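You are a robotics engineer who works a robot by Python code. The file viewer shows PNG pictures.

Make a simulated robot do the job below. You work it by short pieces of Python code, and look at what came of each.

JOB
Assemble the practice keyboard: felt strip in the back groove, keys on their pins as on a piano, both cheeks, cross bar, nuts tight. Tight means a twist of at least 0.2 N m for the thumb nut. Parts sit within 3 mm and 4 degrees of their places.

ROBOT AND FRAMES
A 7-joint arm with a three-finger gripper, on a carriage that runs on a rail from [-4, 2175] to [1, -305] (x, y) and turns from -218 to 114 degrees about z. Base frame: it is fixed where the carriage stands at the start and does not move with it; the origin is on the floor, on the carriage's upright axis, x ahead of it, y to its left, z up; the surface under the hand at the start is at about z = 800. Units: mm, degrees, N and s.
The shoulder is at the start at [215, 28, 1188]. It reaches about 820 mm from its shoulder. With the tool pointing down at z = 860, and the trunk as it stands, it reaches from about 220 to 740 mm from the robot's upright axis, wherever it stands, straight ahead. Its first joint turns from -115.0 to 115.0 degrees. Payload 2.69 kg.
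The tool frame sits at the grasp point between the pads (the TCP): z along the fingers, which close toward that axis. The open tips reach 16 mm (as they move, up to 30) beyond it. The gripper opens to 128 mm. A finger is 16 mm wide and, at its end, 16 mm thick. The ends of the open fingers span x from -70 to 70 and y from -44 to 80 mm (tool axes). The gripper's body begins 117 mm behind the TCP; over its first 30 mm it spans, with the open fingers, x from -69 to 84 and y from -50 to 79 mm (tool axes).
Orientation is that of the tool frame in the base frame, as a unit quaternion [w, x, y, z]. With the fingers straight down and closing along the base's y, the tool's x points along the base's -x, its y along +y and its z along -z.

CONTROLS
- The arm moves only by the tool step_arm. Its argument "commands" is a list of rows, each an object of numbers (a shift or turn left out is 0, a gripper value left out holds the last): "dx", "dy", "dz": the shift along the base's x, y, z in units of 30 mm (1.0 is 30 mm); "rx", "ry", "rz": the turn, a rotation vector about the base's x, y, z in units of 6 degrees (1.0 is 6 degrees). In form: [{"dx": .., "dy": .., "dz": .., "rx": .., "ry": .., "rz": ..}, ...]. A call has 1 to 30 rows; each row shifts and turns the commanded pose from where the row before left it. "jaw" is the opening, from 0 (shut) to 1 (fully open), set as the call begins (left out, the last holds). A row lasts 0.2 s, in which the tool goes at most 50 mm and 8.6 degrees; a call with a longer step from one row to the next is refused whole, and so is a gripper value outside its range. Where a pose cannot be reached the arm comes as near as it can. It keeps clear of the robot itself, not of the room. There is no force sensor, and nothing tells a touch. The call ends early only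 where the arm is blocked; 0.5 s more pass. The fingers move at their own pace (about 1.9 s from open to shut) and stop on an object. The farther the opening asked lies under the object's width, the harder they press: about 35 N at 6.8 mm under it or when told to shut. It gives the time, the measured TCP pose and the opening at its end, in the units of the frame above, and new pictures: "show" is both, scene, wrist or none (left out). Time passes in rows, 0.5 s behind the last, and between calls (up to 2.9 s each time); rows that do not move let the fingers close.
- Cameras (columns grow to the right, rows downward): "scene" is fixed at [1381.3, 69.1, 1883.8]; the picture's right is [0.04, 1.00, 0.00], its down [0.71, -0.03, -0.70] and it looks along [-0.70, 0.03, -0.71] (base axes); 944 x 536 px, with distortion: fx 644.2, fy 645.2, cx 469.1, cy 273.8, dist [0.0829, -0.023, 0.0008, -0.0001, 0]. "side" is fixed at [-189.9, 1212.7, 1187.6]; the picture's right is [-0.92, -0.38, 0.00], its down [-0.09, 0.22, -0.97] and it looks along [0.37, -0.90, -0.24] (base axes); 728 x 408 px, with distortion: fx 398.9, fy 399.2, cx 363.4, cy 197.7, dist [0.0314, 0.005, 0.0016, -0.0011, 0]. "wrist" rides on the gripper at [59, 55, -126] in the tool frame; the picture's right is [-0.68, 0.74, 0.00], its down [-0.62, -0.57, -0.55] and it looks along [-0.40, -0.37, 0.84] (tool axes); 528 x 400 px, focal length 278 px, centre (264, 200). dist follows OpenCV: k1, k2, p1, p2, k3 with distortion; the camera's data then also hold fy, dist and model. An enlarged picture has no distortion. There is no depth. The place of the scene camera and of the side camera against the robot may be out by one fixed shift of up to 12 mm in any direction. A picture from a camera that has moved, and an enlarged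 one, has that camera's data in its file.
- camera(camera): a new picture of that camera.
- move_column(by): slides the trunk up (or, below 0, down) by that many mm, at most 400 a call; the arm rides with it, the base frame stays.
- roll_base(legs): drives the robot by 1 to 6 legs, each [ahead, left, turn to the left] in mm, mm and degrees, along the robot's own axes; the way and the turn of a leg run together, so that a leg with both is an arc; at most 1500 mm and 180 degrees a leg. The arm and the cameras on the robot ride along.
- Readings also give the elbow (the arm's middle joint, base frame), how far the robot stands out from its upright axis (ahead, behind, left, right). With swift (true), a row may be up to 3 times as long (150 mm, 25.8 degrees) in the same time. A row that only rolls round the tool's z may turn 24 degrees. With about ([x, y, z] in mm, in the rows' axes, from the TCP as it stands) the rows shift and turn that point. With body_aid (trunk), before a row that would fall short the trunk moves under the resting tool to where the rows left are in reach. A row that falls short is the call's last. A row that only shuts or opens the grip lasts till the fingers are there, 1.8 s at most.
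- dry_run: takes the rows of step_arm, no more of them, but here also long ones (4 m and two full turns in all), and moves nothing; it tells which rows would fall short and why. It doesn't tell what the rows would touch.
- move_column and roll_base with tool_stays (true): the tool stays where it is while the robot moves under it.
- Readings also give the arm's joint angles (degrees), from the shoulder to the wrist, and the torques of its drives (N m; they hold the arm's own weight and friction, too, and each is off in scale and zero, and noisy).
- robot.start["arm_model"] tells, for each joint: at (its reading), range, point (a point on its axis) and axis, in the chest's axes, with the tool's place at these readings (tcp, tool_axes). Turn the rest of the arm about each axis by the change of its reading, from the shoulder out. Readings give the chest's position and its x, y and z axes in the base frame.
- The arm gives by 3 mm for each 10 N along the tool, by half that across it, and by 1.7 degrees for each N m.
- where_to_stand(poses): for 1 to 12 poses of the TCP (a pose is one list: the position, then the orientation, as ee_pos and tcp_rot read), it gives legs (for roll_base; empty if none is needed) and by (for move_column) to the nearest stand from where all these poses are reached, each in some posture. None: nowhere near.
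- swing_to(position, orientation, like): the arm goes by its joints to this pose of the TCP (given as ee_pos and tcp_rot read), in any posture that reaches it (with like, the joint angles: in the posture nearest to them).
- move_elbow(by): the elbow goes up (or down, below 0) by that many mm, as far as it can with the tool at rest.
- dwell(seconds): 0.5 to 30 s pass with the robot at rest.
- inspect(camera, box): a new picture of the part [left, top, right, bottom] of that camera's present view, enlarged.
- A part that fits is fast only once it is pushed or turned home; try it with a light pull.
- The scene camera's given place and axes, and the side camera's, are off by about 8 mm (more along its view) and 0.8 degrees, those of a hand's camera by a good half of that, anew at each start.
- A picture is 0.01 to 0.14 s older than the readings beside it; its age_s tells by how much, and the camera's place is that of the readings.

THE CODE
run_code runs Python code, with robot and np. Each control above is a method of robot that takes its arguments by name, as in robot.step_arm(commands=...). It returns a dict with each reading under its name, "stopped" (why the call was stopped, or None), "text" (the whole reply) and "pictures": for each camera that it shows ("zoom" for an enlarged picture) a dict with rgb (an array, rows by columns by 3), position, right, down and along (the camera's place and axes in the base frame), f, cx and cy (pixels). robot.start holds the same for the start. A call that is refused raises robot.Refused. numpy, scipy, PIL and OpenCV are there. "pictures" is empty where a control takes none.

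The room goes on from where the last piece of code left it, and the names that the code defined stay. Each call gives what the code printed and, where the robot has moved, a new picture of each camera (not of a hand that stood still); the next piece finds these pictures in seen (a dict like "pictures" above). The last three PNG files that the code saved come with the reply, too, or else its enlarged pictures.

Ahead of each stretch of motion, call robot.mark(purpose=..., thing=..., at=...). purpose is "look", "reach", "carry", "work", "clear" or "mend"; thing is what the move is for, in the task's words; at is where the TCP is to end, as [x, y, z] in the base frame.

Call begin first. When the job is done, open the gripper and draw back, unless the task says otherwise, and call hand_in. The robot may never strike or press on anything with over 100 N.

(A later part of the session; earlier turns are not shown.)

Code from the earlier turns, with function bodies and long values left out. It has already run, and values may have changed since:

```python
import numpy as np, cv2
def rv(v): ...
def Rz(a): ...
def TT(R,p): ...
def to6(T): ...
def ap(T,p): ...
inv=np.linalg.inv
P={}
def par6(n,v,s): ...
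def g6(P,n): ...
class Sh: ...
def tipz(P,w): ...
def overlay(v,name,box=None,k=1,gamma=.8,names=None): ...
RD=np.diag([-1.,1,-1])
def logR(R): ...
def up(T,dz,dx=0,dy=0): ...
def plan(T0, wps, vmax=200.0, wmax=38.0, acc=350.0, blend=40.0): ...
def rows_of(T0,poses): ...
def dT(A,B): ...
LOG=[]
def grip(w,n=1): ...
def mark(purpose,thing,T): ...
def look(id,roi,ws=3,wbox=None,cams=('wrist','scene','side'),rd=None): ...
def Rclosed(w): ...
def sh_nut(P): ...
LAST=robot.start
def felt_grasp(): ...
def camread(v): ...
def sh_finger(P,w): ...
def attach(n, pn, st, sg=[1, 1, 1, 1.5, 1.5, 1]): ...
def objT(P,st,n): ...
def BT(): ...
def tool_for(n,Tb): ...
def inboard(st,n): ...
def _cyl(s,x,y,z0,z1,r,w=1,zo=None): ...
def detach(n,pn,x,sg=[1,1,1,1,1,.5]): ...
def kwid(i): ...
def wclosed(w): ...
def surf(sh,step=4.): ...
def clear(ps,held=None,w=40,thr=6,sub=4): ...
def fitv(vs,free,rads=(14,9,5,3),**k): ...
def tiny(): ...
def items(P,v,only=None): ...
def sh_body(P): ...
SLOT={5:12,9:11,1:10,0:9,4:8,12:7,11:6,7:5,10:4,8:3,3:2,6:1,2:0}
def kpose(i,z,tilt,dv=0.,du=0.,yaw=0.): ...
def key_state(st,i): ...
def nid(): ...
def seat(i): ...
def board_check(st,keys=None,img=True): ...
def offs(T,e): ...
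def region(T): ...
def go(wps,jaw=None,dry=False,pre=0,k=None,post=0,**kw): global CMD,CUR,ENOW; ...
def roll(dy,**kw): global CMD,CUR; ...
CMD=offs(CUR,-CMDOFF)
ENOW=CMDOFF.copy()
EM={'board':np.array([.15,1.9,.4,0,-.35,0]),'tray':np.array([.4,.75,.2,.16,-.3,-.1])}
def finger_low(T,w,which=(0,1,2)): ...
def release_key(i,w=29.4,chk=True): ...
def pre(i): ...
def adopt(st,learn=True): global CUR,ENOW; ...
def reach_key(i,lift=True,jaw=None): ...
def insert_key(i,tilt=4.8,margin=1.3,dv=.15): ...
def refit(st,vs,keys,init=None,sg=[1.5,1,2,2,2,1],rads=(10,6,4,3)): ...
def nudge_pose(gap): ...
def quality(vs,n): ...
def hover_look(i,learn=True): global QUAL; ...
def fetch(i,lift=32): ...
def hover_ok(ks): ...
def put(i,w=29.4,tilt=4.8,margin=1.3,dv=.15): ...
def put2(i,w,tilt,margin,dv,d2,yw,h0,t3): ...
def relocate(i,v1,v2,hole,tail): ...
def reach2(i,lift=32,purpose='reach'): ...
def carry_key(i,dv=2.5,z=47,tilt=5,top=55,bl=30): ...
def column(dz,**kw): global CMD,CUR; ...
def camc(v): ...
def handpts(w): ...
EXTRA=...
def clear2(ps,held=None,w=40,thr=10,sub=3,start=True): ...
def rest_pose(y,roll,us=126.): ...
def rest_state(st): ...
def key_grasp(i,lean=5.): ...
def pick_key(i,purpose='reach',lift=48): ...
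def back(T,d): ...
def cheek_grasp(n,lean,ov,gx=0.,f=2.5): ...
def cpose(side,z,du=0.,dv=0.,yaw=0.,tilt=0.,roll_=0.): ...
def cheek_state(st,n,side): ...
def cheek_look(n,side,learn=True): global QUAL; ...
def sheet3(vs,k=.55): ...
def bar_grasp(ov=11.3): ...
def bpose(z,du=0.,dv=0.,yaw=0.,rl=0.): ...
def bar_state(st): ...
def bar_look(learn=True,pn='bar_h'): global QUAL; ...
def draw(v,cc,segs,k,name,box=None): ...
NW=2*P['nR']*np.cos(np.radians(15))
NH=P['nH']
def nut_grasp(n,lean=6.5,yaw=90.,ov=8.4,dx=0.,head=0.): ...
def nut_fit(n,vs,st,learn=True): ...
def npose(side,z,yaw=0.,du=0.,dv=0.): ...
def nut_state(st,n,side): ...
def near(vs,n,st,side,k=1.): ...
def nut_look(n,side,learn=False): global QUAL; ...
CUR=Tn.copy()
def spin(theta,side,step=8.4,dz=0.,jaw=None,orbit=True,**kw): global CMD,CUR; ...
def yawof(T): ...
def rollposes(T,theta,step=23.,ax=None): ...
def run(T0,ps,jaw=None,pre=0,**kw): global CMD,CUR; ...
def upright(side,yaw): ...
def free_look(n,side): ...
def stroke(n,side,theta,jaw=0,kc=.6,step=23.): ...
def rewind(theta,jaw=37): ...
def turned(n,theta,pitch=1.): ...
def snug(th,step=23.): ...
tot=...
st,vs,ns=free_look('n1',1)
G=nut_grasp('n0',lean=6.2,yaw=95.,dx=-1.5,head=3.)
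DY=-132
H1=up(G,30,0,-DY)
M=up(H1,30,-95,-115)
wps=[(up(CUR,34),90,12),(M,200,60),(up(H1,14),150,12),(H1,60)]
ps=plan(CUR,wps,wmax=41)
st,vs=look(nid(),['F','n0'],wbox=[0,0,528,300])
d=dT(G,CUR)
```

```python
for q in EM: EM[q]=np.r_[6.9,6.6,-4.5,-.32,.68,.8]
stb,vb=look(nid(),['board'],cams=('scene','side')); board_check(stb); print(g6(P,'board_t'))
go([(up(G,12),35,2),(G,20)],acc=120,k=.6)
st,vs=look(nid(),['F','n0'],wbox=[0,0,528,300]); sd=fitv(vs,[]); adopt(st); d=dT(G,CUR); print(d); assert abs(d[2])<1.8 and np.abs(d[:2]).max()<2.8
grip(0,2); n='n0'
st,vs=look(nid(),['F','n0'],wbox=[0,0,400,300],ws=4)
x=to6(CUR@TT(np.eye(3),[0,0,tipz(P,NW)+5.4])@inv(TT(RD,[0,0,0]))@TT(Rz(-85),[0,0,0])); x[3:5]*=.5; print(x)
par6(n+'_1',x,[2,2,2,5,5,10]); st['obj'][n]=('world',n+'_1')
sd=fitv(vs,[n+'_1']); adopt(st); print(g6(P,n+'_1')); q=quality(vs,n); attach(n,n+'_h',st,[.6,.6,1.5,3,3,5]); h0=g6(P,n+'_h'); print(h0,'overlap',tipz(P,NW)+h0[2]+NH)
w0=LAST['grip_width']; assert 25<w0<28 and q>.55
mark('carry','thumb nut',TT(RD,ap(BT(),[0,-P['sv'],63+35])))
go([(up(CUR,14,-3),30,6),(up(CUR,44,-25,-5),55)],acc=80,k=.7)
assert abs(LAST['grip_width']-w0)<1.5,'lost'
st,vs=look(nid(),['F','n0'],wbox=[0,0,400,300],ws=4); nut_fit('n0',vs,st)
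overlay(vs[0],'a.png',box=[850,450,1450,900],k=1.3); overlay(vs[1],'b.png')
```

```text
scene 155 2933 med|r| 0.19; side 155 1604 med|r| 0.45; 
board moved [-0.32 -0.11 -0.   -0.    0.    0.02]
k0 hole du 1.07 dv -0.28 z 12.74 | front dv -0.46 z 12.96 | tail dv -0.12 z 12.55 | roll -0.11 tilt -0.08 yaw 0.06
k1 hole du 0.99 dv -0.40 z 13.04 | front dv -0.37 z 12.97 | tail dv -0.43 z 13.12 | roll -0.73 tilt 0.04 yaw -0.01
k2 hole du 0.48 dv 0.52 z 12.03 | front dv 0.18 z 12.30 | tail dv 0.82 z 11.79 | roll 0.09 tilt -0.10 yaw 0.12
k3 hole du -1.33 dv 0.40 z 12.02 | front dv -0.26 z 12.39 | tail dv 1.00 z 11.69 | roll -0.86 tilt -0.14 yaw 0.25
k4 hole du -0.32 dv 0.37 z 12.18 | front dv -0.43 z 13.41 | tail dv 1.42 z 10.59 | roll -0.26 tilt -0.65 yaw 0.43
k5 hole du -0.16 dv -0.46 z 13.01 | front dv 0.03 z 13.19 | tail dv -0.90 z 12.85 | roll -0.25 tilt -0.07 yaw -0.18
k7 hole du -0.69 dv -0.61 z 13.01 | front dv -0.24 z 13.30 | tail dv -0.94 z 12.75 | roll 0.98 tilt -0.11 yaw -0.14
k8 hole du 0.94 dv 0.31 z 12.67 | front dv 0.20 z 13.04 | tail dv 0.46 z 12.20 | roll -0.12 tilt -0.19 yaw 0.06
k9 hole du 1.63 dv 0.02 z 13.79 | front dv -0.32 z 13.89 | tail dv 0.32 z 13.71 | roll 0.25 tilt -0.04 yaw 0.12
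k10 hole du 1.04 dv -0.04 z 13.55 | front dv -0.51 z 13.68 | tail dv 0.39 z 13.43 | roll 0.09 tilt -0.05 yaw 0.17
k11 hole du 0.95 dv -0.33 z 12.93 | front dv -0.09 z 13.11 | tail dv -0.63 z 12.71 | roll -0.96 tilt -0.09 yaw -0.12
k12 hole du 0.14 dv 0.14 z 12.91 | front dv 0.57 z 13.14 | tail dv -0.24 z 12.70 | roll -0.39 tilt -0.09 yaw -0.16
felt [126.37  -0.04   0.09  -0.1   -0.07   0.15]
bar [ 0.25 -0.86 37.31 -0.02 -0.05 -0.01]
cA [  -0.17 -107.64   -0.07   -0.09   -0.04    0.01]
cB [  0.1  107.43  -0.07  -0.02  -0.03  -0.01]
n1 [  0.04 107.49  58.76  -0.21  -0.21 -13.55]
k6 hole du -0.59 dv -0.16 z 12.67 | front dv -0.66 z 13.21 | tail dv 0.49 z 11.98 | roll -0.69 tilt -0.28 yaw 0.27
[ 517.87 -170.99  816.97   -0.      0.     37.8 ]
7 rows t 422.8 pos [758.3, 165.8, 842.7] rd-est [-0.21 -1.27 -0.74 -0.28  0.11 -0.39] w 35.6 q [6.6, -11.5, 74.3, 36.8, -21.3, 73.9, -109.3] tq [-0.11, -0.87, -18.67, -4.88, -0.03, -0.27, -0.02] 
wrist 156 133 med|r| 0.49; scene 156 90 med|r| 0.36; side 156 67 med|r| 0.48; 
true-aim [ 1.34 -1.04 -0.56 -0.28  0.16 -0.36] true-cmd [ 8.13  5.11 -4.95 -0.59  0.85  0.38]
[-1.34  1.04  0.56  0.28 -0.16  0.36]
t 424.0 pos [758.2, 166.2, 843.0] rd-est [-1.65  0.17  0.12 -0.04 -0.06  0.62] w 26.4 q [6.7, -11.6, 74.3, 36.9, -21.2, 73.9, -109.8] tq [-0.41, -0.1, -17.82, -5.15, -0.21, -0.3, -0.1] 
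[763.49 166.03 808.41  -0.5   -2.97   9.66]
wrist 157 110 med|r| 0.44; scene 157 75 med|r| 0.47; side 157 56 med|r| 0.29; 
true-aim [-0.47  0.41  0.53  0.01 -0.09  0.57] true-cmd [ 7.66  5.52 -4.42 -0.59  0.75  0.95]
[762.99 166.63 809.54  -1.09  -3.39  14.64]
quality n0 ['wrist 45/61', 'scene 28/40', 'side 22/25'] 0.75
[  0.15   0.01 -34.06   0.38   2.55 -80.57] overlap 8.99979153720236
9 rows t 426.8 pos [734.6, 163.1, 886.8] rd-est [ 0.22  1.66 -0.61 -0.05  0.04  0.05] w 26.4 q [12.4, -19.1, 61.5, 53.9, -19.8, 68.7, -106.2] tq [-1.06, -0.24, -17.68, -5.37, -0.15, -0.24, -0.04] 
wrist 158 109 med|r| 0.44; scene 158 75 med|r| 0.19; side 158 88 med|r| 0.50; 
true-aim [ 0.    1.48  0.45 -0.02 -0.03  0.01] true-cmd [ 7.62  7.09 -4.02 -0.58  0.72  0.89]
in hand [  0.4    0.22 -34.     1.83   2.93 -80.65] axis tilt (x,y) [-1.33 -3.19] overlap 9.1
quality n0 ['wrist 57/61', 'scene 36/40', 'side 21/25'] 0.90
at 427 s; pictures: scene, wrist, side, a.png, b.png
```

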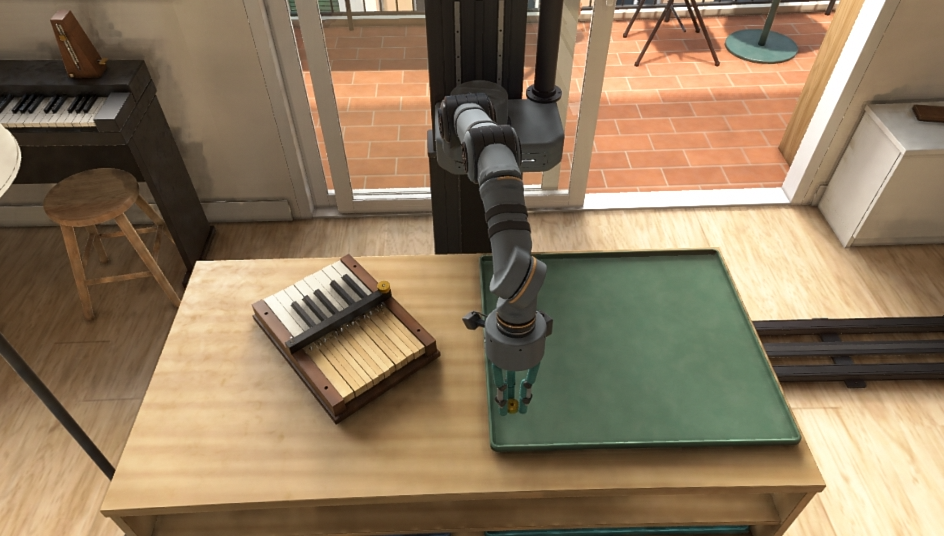

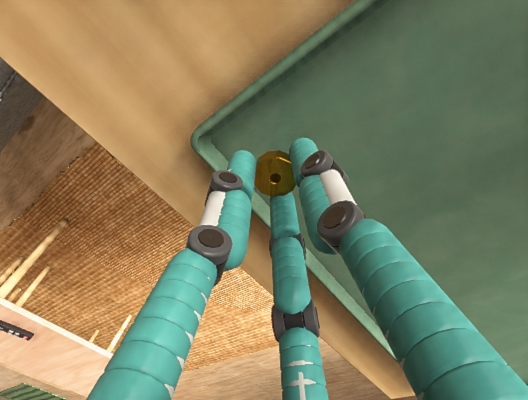

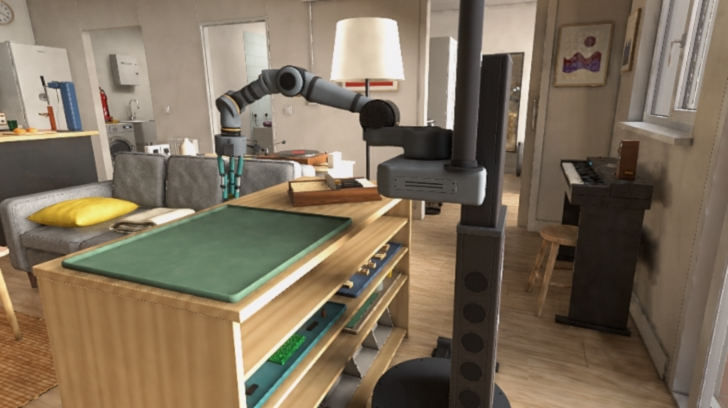

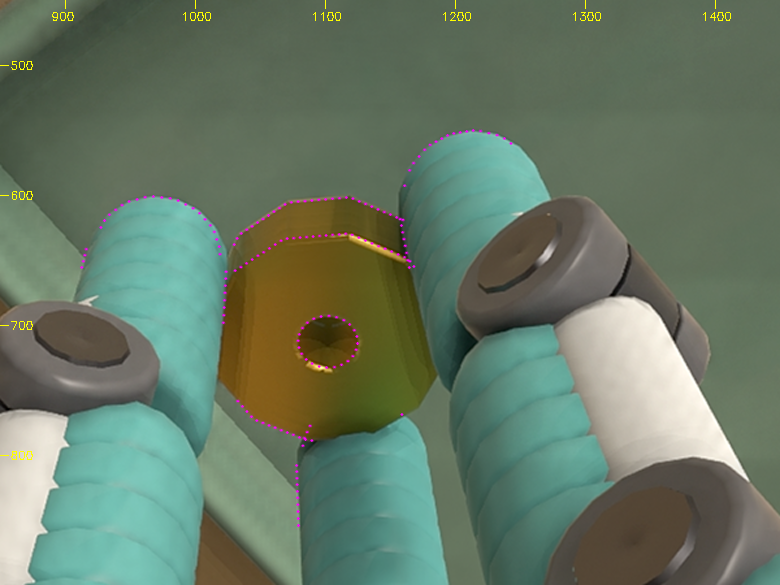

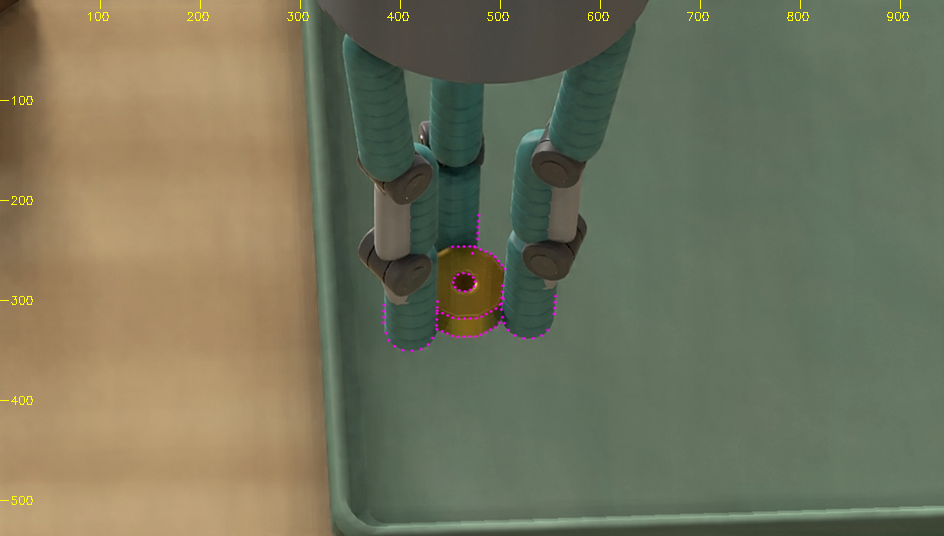

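```python
KS={0:(.77,-.33,12.84,-.38,-.07,.07),1:(.43,-.38,13.26,-.68,-.15,.05),2:(.87,.08,12.99,-.27,-.06,.13),3:(-1.11,.37,12.83,-.19,-.10,.24),4:(.89,.02,12.94,-.48,-.08,.22),5:(-.56,-.36,13.,-.14,-.06,-.17),7:(-.96,-.52,13.14,.27,-.07,-.04),8:(.66,.33,12.71,-.18,-.15,.06),9:(1.04,.09,13.3,.06,-.06,.13),10:(.55,.04,13.3,-.04,-.07,.19),11:(.57,-.24,12.98,-.91,-.1,-.12),12:(-.29,.24,12.84,-.33,-.09,-.15),6:(-.73,-.12,12.72,-.7,-.2,.25)}
def restore():
    for i,(du,dv,z,rl,tl,yw) in KS.items(): par6('k%d_b'%i,[P['pu']+du,P['pv%d'%SLOT[i]]+dv,z,rl,-tl,yw],[1,.6,.5,1,.5,.3])
    par6('cA_b',[-.35,-P['sv']-.2,0,0,0,.03],[1,1,1,.5,.5,.5]); par6('cB_b',[-.16,P['sv']+.12,0,0,0,0],[1,1,1,.5,.5,.5]); par6('bar_b',[-.2,-.7,36.95,0,0,-.02],[1,1,1,.5,.5,.5])
restore(); print(g6(P,'board'))
par6('n0_h',[.3,.25,-34.05,1.4,2.85,-80.6],[.25,.25,.8,1,1,3])
YN=95-80.6-37.8
Th=tool_for('n0',npose(-1,78,YN))
wps=[(up(CUR,22,-25,-70),120,40),(up(Th,14),170,12),(Th,30)]
ps=plan(CUR,wps,acc=180); c=clear2(ps,held='n0',w=27,thr=25); print(len(ps),c,clear2(ps[:-4],held='n0',w=27,thr=30))
_=go(wps+[(up(Th,-20),60)],dry=True,acc=180)
assert all(float(v.split('@')[0])>4 for v in c.values())
```

```text
[ 518.19 -170.88  816.98    0.      0.     37.78]
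21 {'fing-board': '14.5@100%', 'fing-bar': '23.0@100%', 'n0-board': '14.4@100%', 'n0-bar': '23.6@100%'} {'fing-board': '24.7@100%', 'n0-board': '22.9@100%'}
24 rows; every row is in reach
at 427 s; pictures: scene, wrist, side
```

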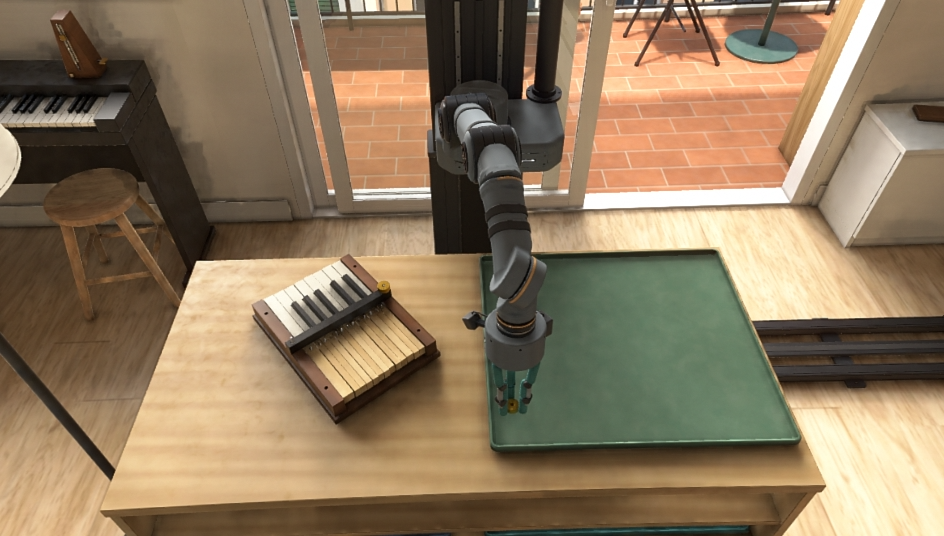

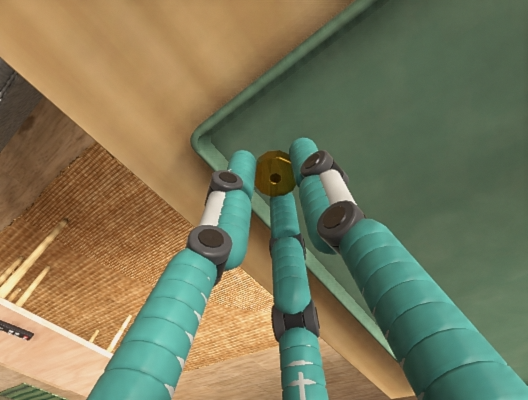

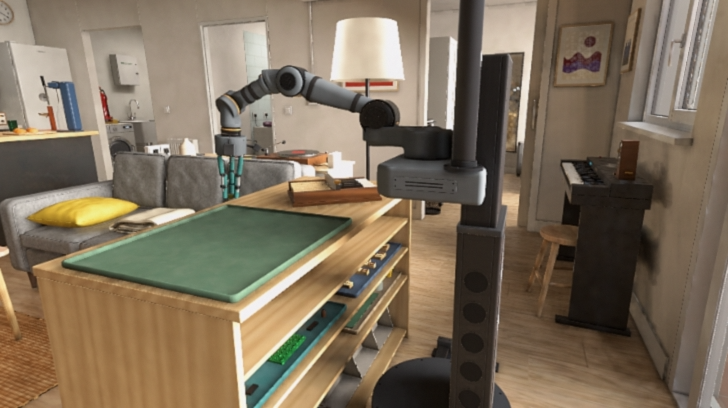

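```python
go(wps,acc=180); assert abs(LAST['grip_width']-w0)<1.5,'lost'
st,vs,ns=nut_look('n0',-1,True)
```

```text
21 rows t 431.6 pos [580.4, -256.6, 927.2] rd-est [-2.02 -0.94 -1.79 -0.08 -0.58 -0.28] w 25.9 q [45.0, -9.2, 53.1, 61.5, -18.7, 73.2, -150.7] tq [-1.07, -0.24, -16.74, -4.95, -0.06, -0.16, -0.04] 
wrist 159 651 med|r| 0.63; scene 159 2724 med|r| 0.39; side 159 1685 med|r| 0.57; 
true-aim [-1.06 -0.38 -0.24 -0.11 -0.54 -0.3 ] true-cmd [ 6.33  6.01 -4.63 -0.58  0.18  0.51]
in hand [  0.25   0.21 -33.84   1.22   2.42 -80.67] axis tilt (x,y) [-0.81 -2.59] overlap 9.2
quality n0 ['wrist 42/61', 'scene 19/38', 'side 17/24'] 0.63
n0 du -0.86 dv 0.04 z 77.99 tilt u -0.7 v 0.7 yaw -23.8
at 432 s; pictures: scene, wrist, side, a.png
```

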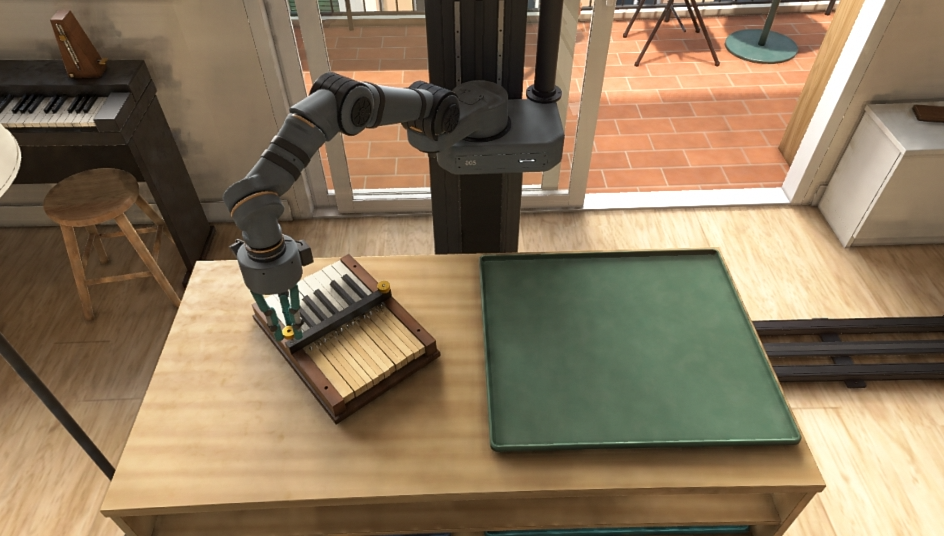

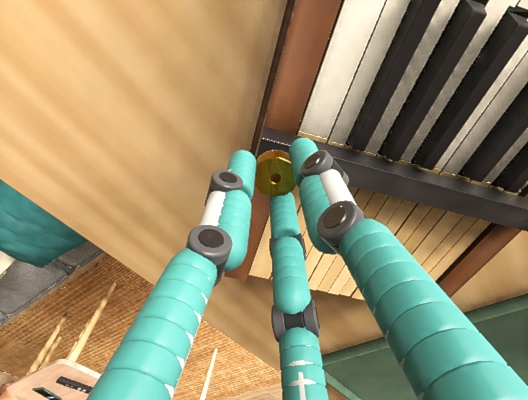

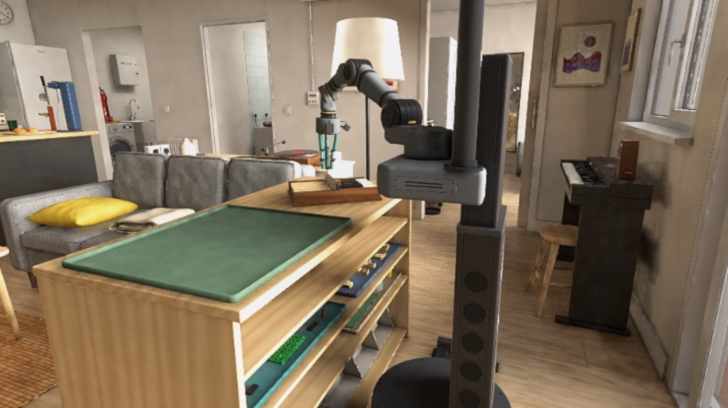

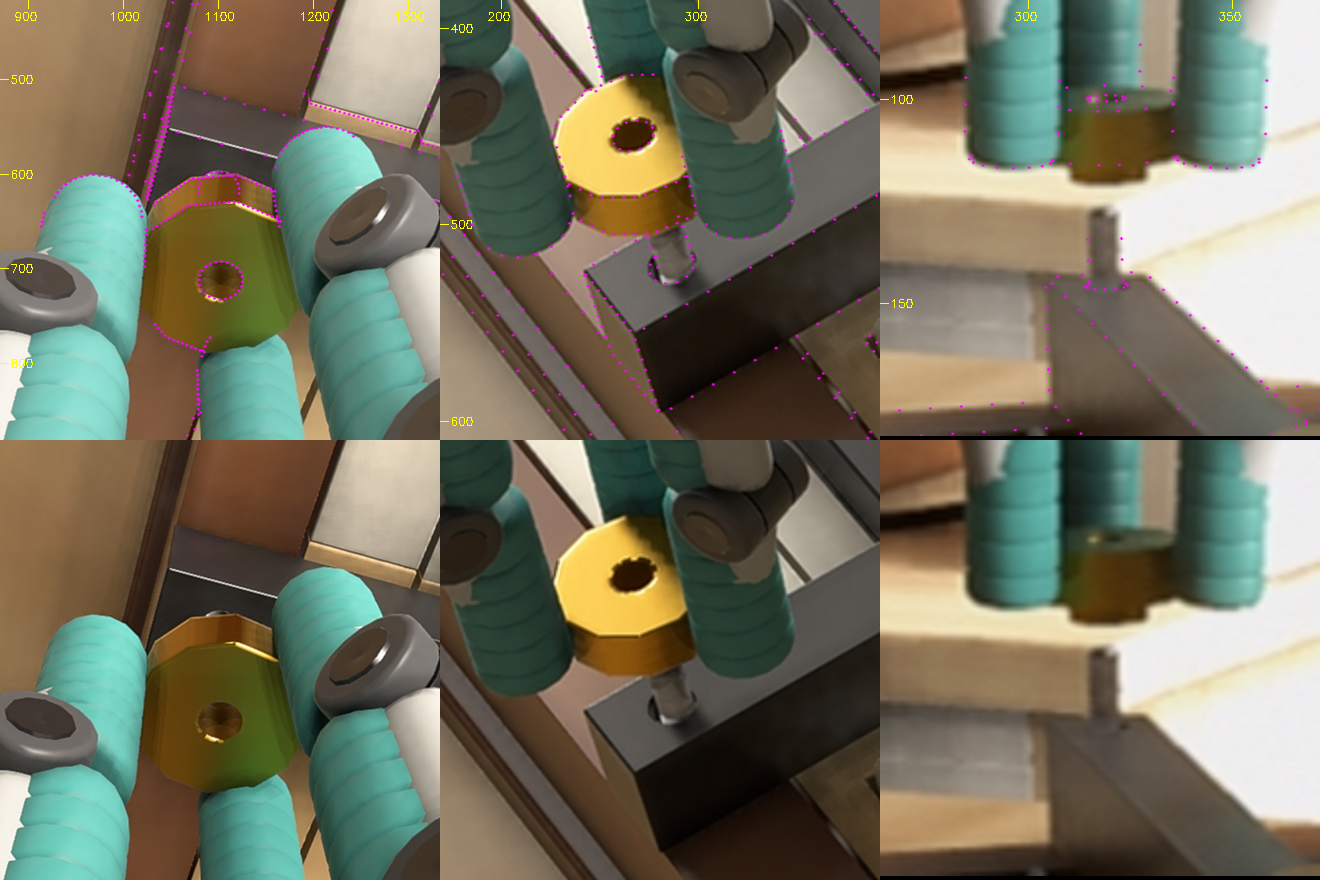

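```python
go([(tool_for('n0',npose(-1,73.4,YN)),7)],k=.6)
st,vs,ns=nut_look('n0',-1,True); tq0=np.array(LAST['joint torques'])
assert np.hypot(ns[0],ns[1])<1.1 and QUAL>.5,'centre first'
go([(tool_for('n0',npose(-1,72.3,YN)),4,.4),(tool_for('n0',npose(-1,68.,YN)),7)],k=.8)
st,vs,ns=nut_look('n0',-1); print(np.array(LAST['joint torques'])-tq0); assert ns[2]<70,'not on'
go([(tool_for('n0',npose(-1,61.,YN)),8)],k=.5)
st,vs,ns=nut_look('n0',-1); print(np.array(LAST['joint torques'])-tq0)
```

```text
5 rows t 433.6 pos [581.6, -254.4, 922.7] rd-est [-1.06  1.26 -1.49  0.04  0.19 -0.02] w 25.9 q [44.4, -8.8, 54.7, 59.0, -20.1, 75.4, -151.2] tq [-0.82, -0.46, -16.92, -5.22, -0.09, -0.17, -0.09] 
wrist 160 625 med|r| 0.64; scene 160 2694 med|r| 0.39; side 160 1682 med|r| 0.49; 
true-aim [ 0.08  0.54  0.36 -0.06  0.11 -0.04] true-cmd [ 6.66  6.64 -4.22 -0.62  0.42  0.54]
in hand [  0.26   0.21 -33.8    1.27   2.34 -80.7 ] axis tilt (x,y) [-0.88 -2.51] overlap 9.3
quality n0 ['wrist 42/61', 'scene 23/38', 'side 19/25'] 0.68
n0 du 0.33 dv 0.39 z 73.79 tilt u 0.0 v -0.0 yaw -23.5
6 rows t 435.0 pos [583.5, -255.3, 918.5] rd-est [ 0.8   0.32 -0.26  0.12  0.13 -0.14] w 25.9 q [44.3, -8.8, 55.5, 58.9, -19.8, 74.6, -150.9] tq [-0.19, -0.63, -17.11, -5.17, -0.03, -0.11, -0.01] 
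wrist 161 616 med|r| 0.51; scene 161 2677 med|r| 0.40; side 161 1685 med|r| 0.49; 
true-aim [ 0.84 -0.27  0.31  0.04  0.01 -0.14] true-cmd [ 7.54  6.33 -3.94 -0.57  0.44  0.41]
in hand [  0.3    0.2  -33.8    1.38   2.31 -80.83] axis tilt (x,y) [-1.  -2.5] overlap 9.3
quality n0 ['wrist 45/61', 'scene 25/37', 'side 18/24'] 0.72
n0 du 0.53 dv -0.68 z 68.31 tilt u -0.1 v -0.1 yaw -23.7
[ 0.63 -0.17 -0.19  0.05  0.06  0.06  0.08]
5 rows t 436.2 pos [582.5, -256.4, 912.7] rd-est [-0.2  -0.8   0.94  0.22  0.12  0.14] w 26.5 q [44.5, -8.9, 55.7, 59.6, -19.4, 73.4, -151.0] tq [-0.29, -0.03, -13.24, -3.42, -0.33, 0.24, -0.11] 
wrist 162 583 med|r| 0.48; scene 162 2646 med|r| 0.38; side 162 1690 med|r| 0.50; 
true-aim [ 0.25  0.01  2.09  0.15 -0.06  0.22] true-cmd [ 7.44  6.38 -2.06 -0.41  0.39  0.74]
in hand [  0.32   0.2  -33.81   1.27   1.61 -80.46] axis tilt (x,y) [-0.99 -1.79] overlap 9.2
quality n0 ['wrist 49/60', 'scene 19/38', 'side 18/24'] 0.70
n0 du 0.30 dv -0.08 z 63.08 tilt u -0.7 v 0.3 yaw -22.8
[ 0.53  0.43  3.68  1.8  -0.24  0.41 -0.02]
at 436 s; pictures: scene, wrist, side, a.png
```

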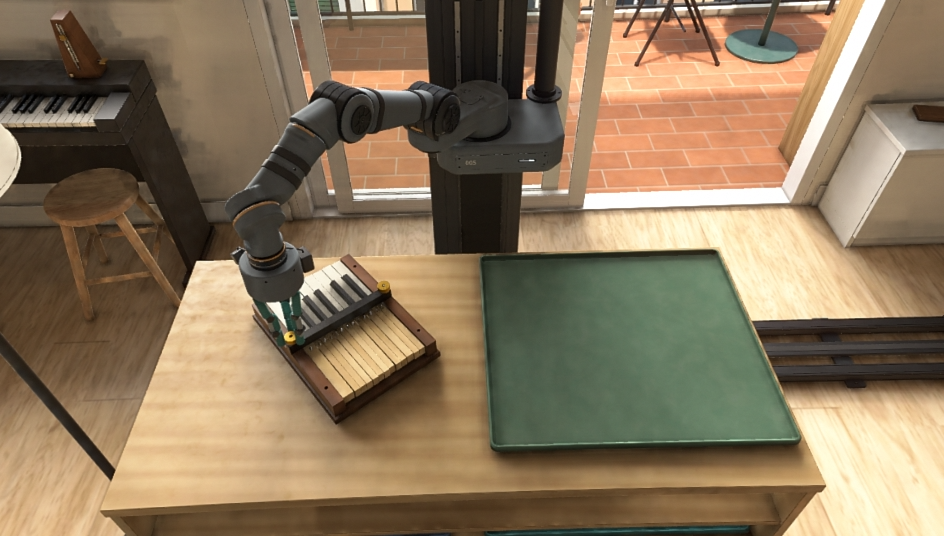

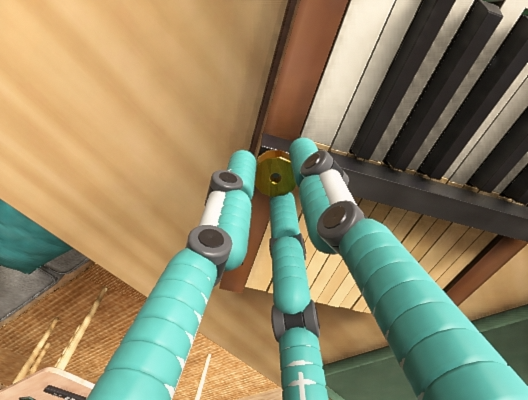

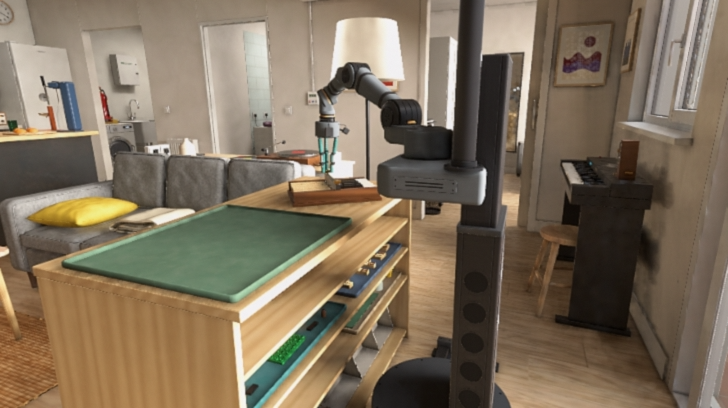

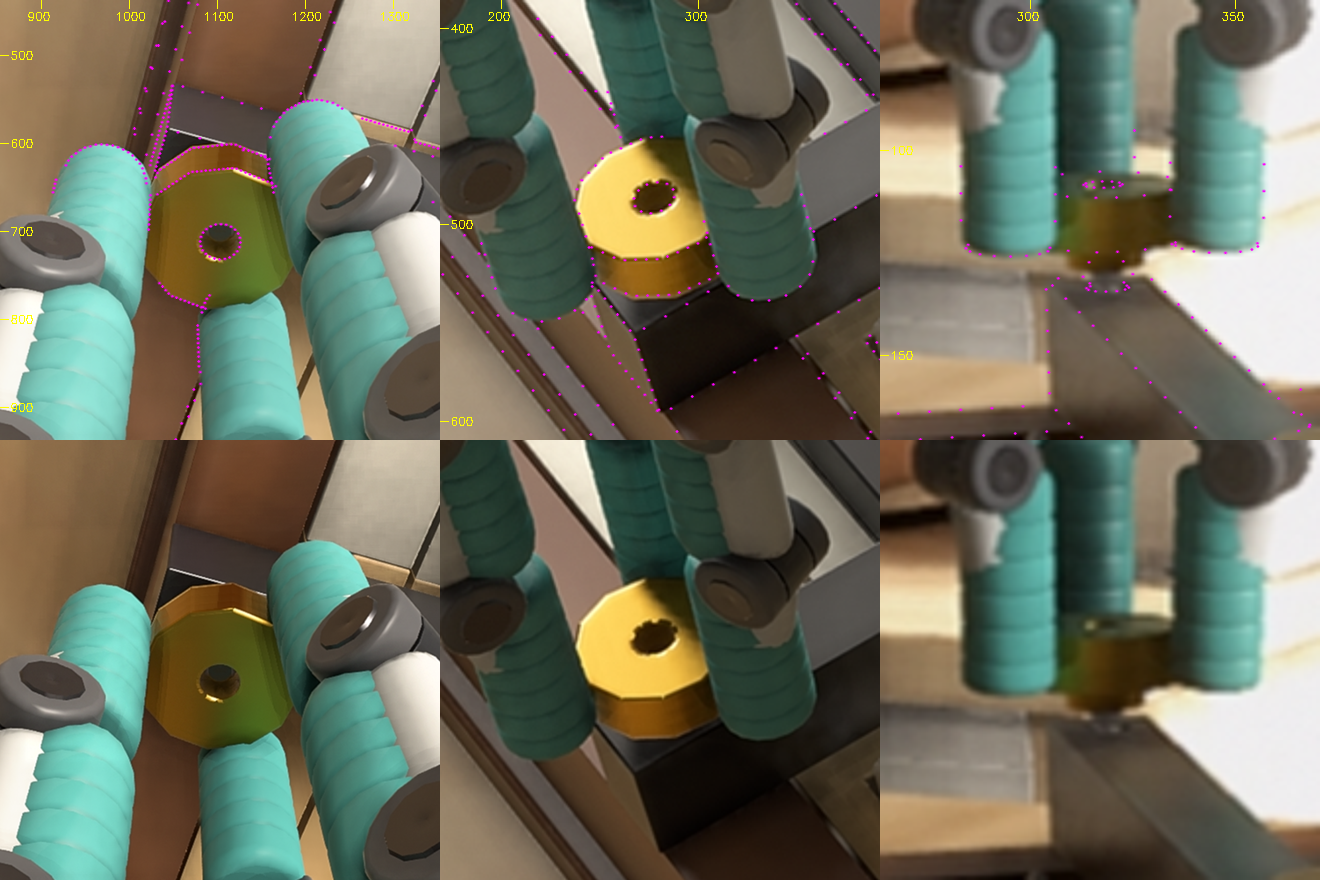

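```python
print(LAST["joints allow a turn about the tool's z of"])
mark('work','thumb nut',CUR)
spin(-210,-1)
st,vs,ns=nut_look('n0',-1); print(np.array(LAST['joint torques'])-tq0, LAST["joints allow a turn about the tool's z of"])
assert ns[2]<62.85 and abs(LAST['joint torques'][6])<.2,'not started'
EFREE=np.array([7.1,6.4,-4.2])
T0=TT(CUR[:3,:3],CMD[:3,3]+EFREE); T1=upright(-1,yawof(CUR))
Tm=TT(rv(.5*logR(T1[:3,:3]@T0[:3,:3].T))@T0[:3,:3],(T0[:3,3]+T1[:3,3])/2); print(dT(T1,T0))
x=to6(inv(BT())@objT(P,st,'n0')); x[:2]=[0,-P['sv']]; x[3:5]=0
r=run(T0,[Tm,T1]+rollposes(T1,219.5),jaw=37,pre=1)
detach('n0','n0_b',x,[.3,.3,1,.7,.7,4])
st,vs,ns=free_look('n0',-1)
```

```text
[340.0, -20.0]
t 442.0 pos [584.1, -257.3, 913.1] rd-est [-0.71 -0.85 -0.75 -0.36 -0.49  0.07] w 25.8 q [23.0, 18.7, 66.2, 37.2, -28.2, 94.3, 45.4] tq [-1.31, -0.35, -15.76, -3.97, 0.1, 0.07, 0.0] 
wrist 163 1729 med|r| 0.46; scene 163 2647 med|r| 0.39; side 163 1693 med|r| 0.49; 
true-aim [ 0.13  0.06 -0.78 -0.36 -0.26  0.18] true-cmd [ 7.57  6.44 -2.84 -0.2  -0.81  0.92]
in hand [  0.14   0.35 -33.82   0.84   2.55 -79.3 ] axis tilt (x,y) [-0.35 -2.66] overlap 9.2
quality n0 ['wrist 42/66', 'scene 17/36', 'side 12/18'] 0.59
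n0 du 0.13 dv -0.12 z 62.29 tilt u -0.5 v 0.3 yaw 128.5
[-0.49  0.11  1.16  1.25  0.19  0.24  0.09] [140.0, -220.0]
[-0.47  0.65 -2.97 -1.48 -1.73  0.  ]
t 445.5 pos [583.5, -255.6, 907.1] rd-est [-0.5   0.17 -1.64 -0.02  0.16 -0.16] w 36.8 q [43.4, -8.2, 59.4, 53.1, -22.7, 79.7, -162.1] tq [-0.79, -0.02, -16.66, -5.47, -0.13, 0.0, -0.03] 
None [360.0, -10.0]
wrist 164 679 med|r| 0.49; scene 164 2582 med|r| 0.38; side 164 1702 med|r| 0.50; 
true-aim [-0.14  0.34 -0.99 -0.09 -0.15  0.02] true-cmd [ 6.96  6.74 -5.19 -0.42  0.6   0.96]
n0 du 0.24 dv -0.10 z 62.43 tilt u -0.3 v 0.1 yaw 128.2
quality n0 ['wrist 88/116', 'scene 27/53', 'side 21/26'] 0.70
hand off [0.13 0.28] tip z 61.5 tilt [ 0.06 -0.17] yaw 67.4
at 445 s; pictures: scene, wrist, side, a.png
```

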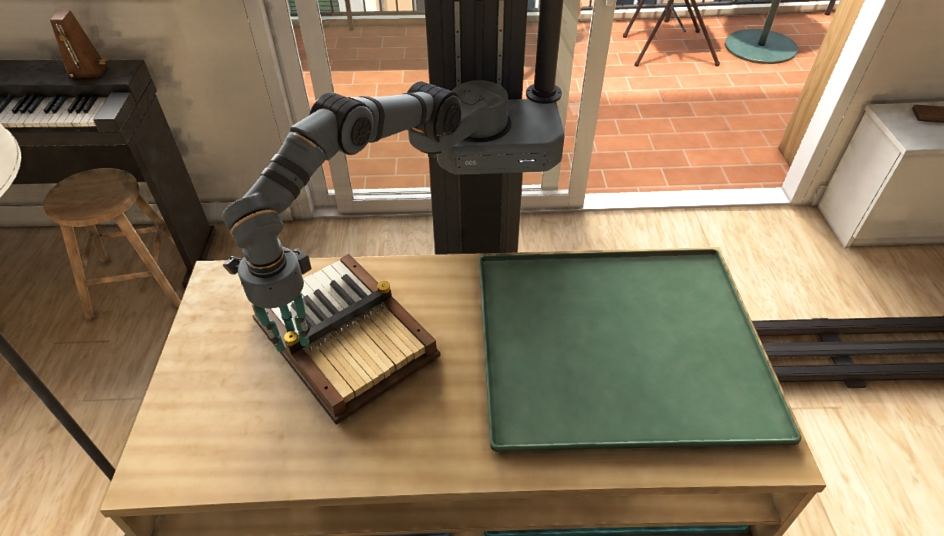

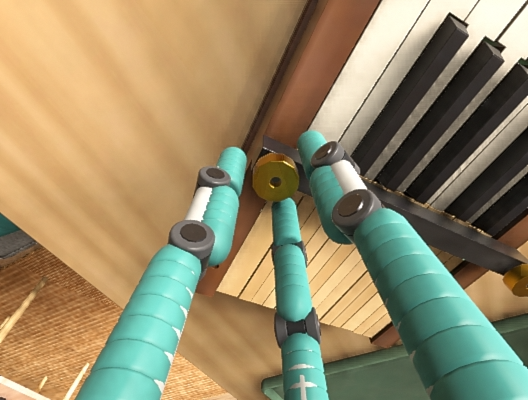

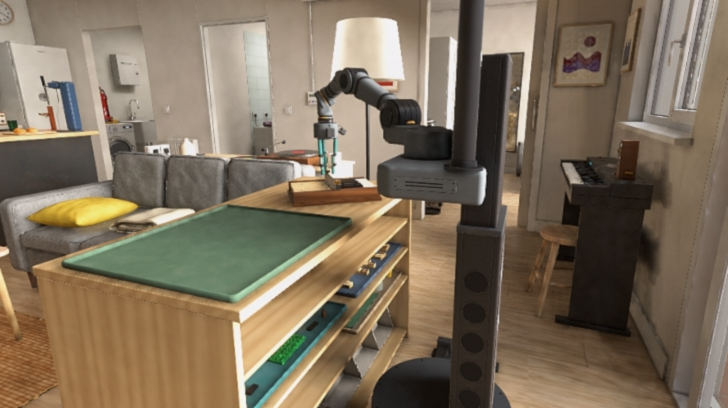

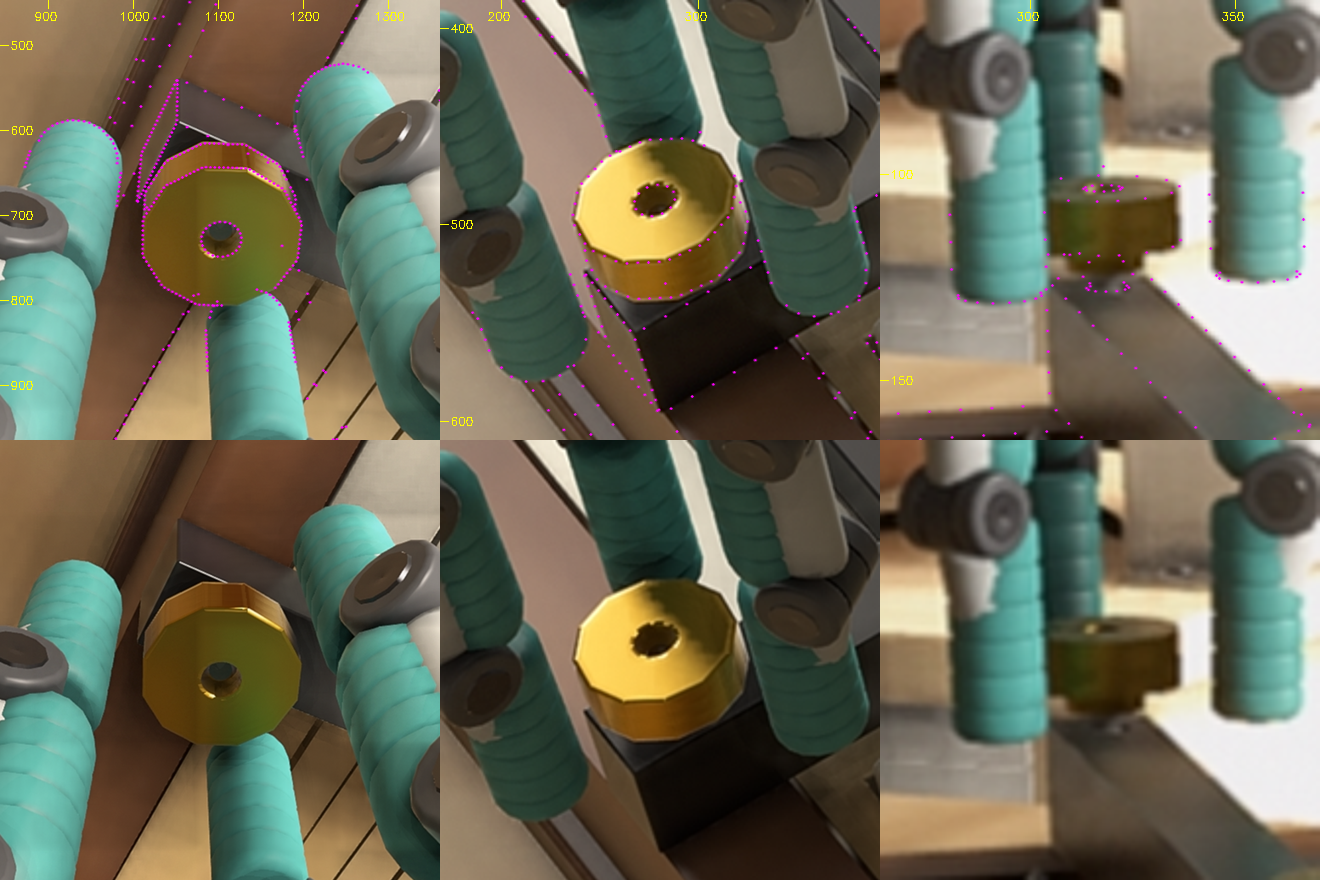

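```python
r=robot.dry_run(commands=rows_of(CUR,rollposes(CUR,-330))); print(r['text']); assert 'every row is in reach' in r['text']
for j in range(3):
    if j: rewind(330); st,vs,ns=free_look('n0',-1)
    z0=ns[2]; assert z0>60.1
    r=stroke('n0',-1,330); turned('n0',330); st,vs,ns=free_look('n0',-1)
    assert r['stopped'] is None and abs(LAST['joint torques'][6])<.2 and .5<z0-ns[2]<1.4
```

```text
every row is in reach
t 450.3 pos [584.1, -256.0, 905.8] rd-est [ 0.2  -0.39 -2.54 -0.08 -0.03 -0.52] w 26.9 q [8.4, 37.3, 70.0, 30.1, -28.7, 95.5, 151.8] tq [-0.05, 0.69, -20.56, -6.35, -0.45, -0.43, -0.08] 
None [30.0, -340.0]
wrist 165 693 med|r| 0.49; scene 165 2637 med|r| 0.39; side 165 1674 med|r| 0.47; 
true-aim [ 0.29 -0.34 -1.11 -0.1  -0.03 -0.21] true-cmd [ 7.25  6.41 -6.31 -0.76  0.29  0.75]
n0 du 0.14 dv -0.05 z 61.66 tilt u 0.0 v 0.1 yaw 8.6
quality n0 ['wrist 52/67', 'scene 18/38', 'side 8/12'] 0.67
hand off [ 0.09 -0.34] tip z 61.0 tilt [ 0.1  -0.21] yaw 97.1
t 454.5 pos [582.3, -256.1, 907.7] rd-est [-1.89 -0.16  0.47  0.12  0.03  0.03] w 36.3 q [44.5, -9.6, 59.5, 53.0, -22.6, 79.6, -161.7] tq [-0.48, -0.45, -17.4, -5.06, -0.09, -0.15, -0.02] 
None [360.0, -10.0]
wrist 166 691 med|r| 0.47; scene 166 2588 med|r| 0.39; side 166 1690 med|r| 0.48; 
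true-aim [-0.3   0.15  1.03  0.12 -0.13 -0.71] true-cmd [ 6.95  6.56 -5.28 -0.39  0.5   0.04]
n0 du 0.20 dv -0.04 z 61.54 tilt u -0.1 v -0.0 yaw 9.9
quality n0 ['wrist 88/114', 'scene 22/53', 'side 17/26'] 0.66
hand off [-0.03 -0.04] tip z 62.0 tilt [ 0.15 -0.21] yaw 66.4
t 459.4 pos [582.8, -256.1, 907.2] rd-est [-1.09 -0.34 -1.35 -0.    0.1   0.5 ] w 26.7 q [8.4, 37.3, 69.9, 29.7, -29.0, 96.3, 151.3] tq [0.12, 0.53, -18.49, -5.3, -0.6, 0.22, 0.01] 
None [30.0, -340.0]
wrist 167 685 med|r| 0.51; scene 167 2645 med|r| 0.38; side 167 1678 med|r| 0.50; 
true-aim [ 0.18 -0.18 -0.65 -0.11  0.03  0.74] true-cmd [ 7.13  6.38 -5.93 -0.7   0.26  0.77]
n0 du 0.11 dv -0.04 z 60.69 tilt u -0.0 v 0.1 yaw 10.7
quality n0 ['wrist 50/64', 'scene 19/37', 'side 8/12'] 0.68
hand off [ 0.02 -0.25] tip z 61.7 tilt [ 0.15 -0.18] yaw 97.2
t 463.4 pos [582.4, -256.3, 907.3] rd-est [-1.67 -0.36 -0.6  -0.06 -0.1   0.16] w 36.2 q [45.3, -10.6, 59.3, 52.6, -22.9, 80.2, -161.6] tq [-1.52, -0.83, -17.13, -4.85, 0.0, -0.13, 0.01] 
None [360.0, -10.0]
wrist 168 677 med|r| 0.47; scene 168 2599 med|r| 0.38; side 168 1694 med|r| 0.49; 
true-aim [-0.18  0.03  0.23 -0.01 -0.11 -0.22] true-cmd [ 6.95  6.41 -5.7  -0.49  0.47  0.55]
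n0 du 0.18 dv -0.06 z 60.64 tilt u -0.1 v 0.0 yaw 10.2
quality n0 ['wrist 89/114', 'scene 24/53', 'side 18/26'] 0.68
hand off [-0.12 -0.18] tip z 61.9 tilt [ 0.12 -0.31] yaw 66.9
t 468.3 pos [582.6, -256.1, 907.5] rd-est [-1.28 -0.32 -0.99  0.13  0.03  0.09] w 26.5 q [7.7, 38.4, 70.9, 28.5, -28.9, 96.3, 150.9] tq [0.61, -0.3, -21.23, -8.05, -0.25, -0.76, -0.01] 
None [30.0, -340.0]
wrist 169 695 med|r| 0.50; scene 169 2658 med|r| 0.37; side 169 1677 med|r| 0.48; 
true-aim [-0.04 -0.19 -0.32  0.03 -0.1   0.35] true-cmd [ 6.91  6.22 -6.02 -0.63  0.06  0.9 ]
n0 du 0.09 dv -0.11 z 59.95 tilt u -0.0 v 0.1 yaw 11.1
quality n0 ['wrist 46/63', 'scene 19/37', 'side 6/11'] 0.64
hand off [-0.1  -0.17] tip z 61.9 tilt [ 0.36 -0.24] yaw 97.3
at 468 s; pictures: scene, wrist, side, a.png
```

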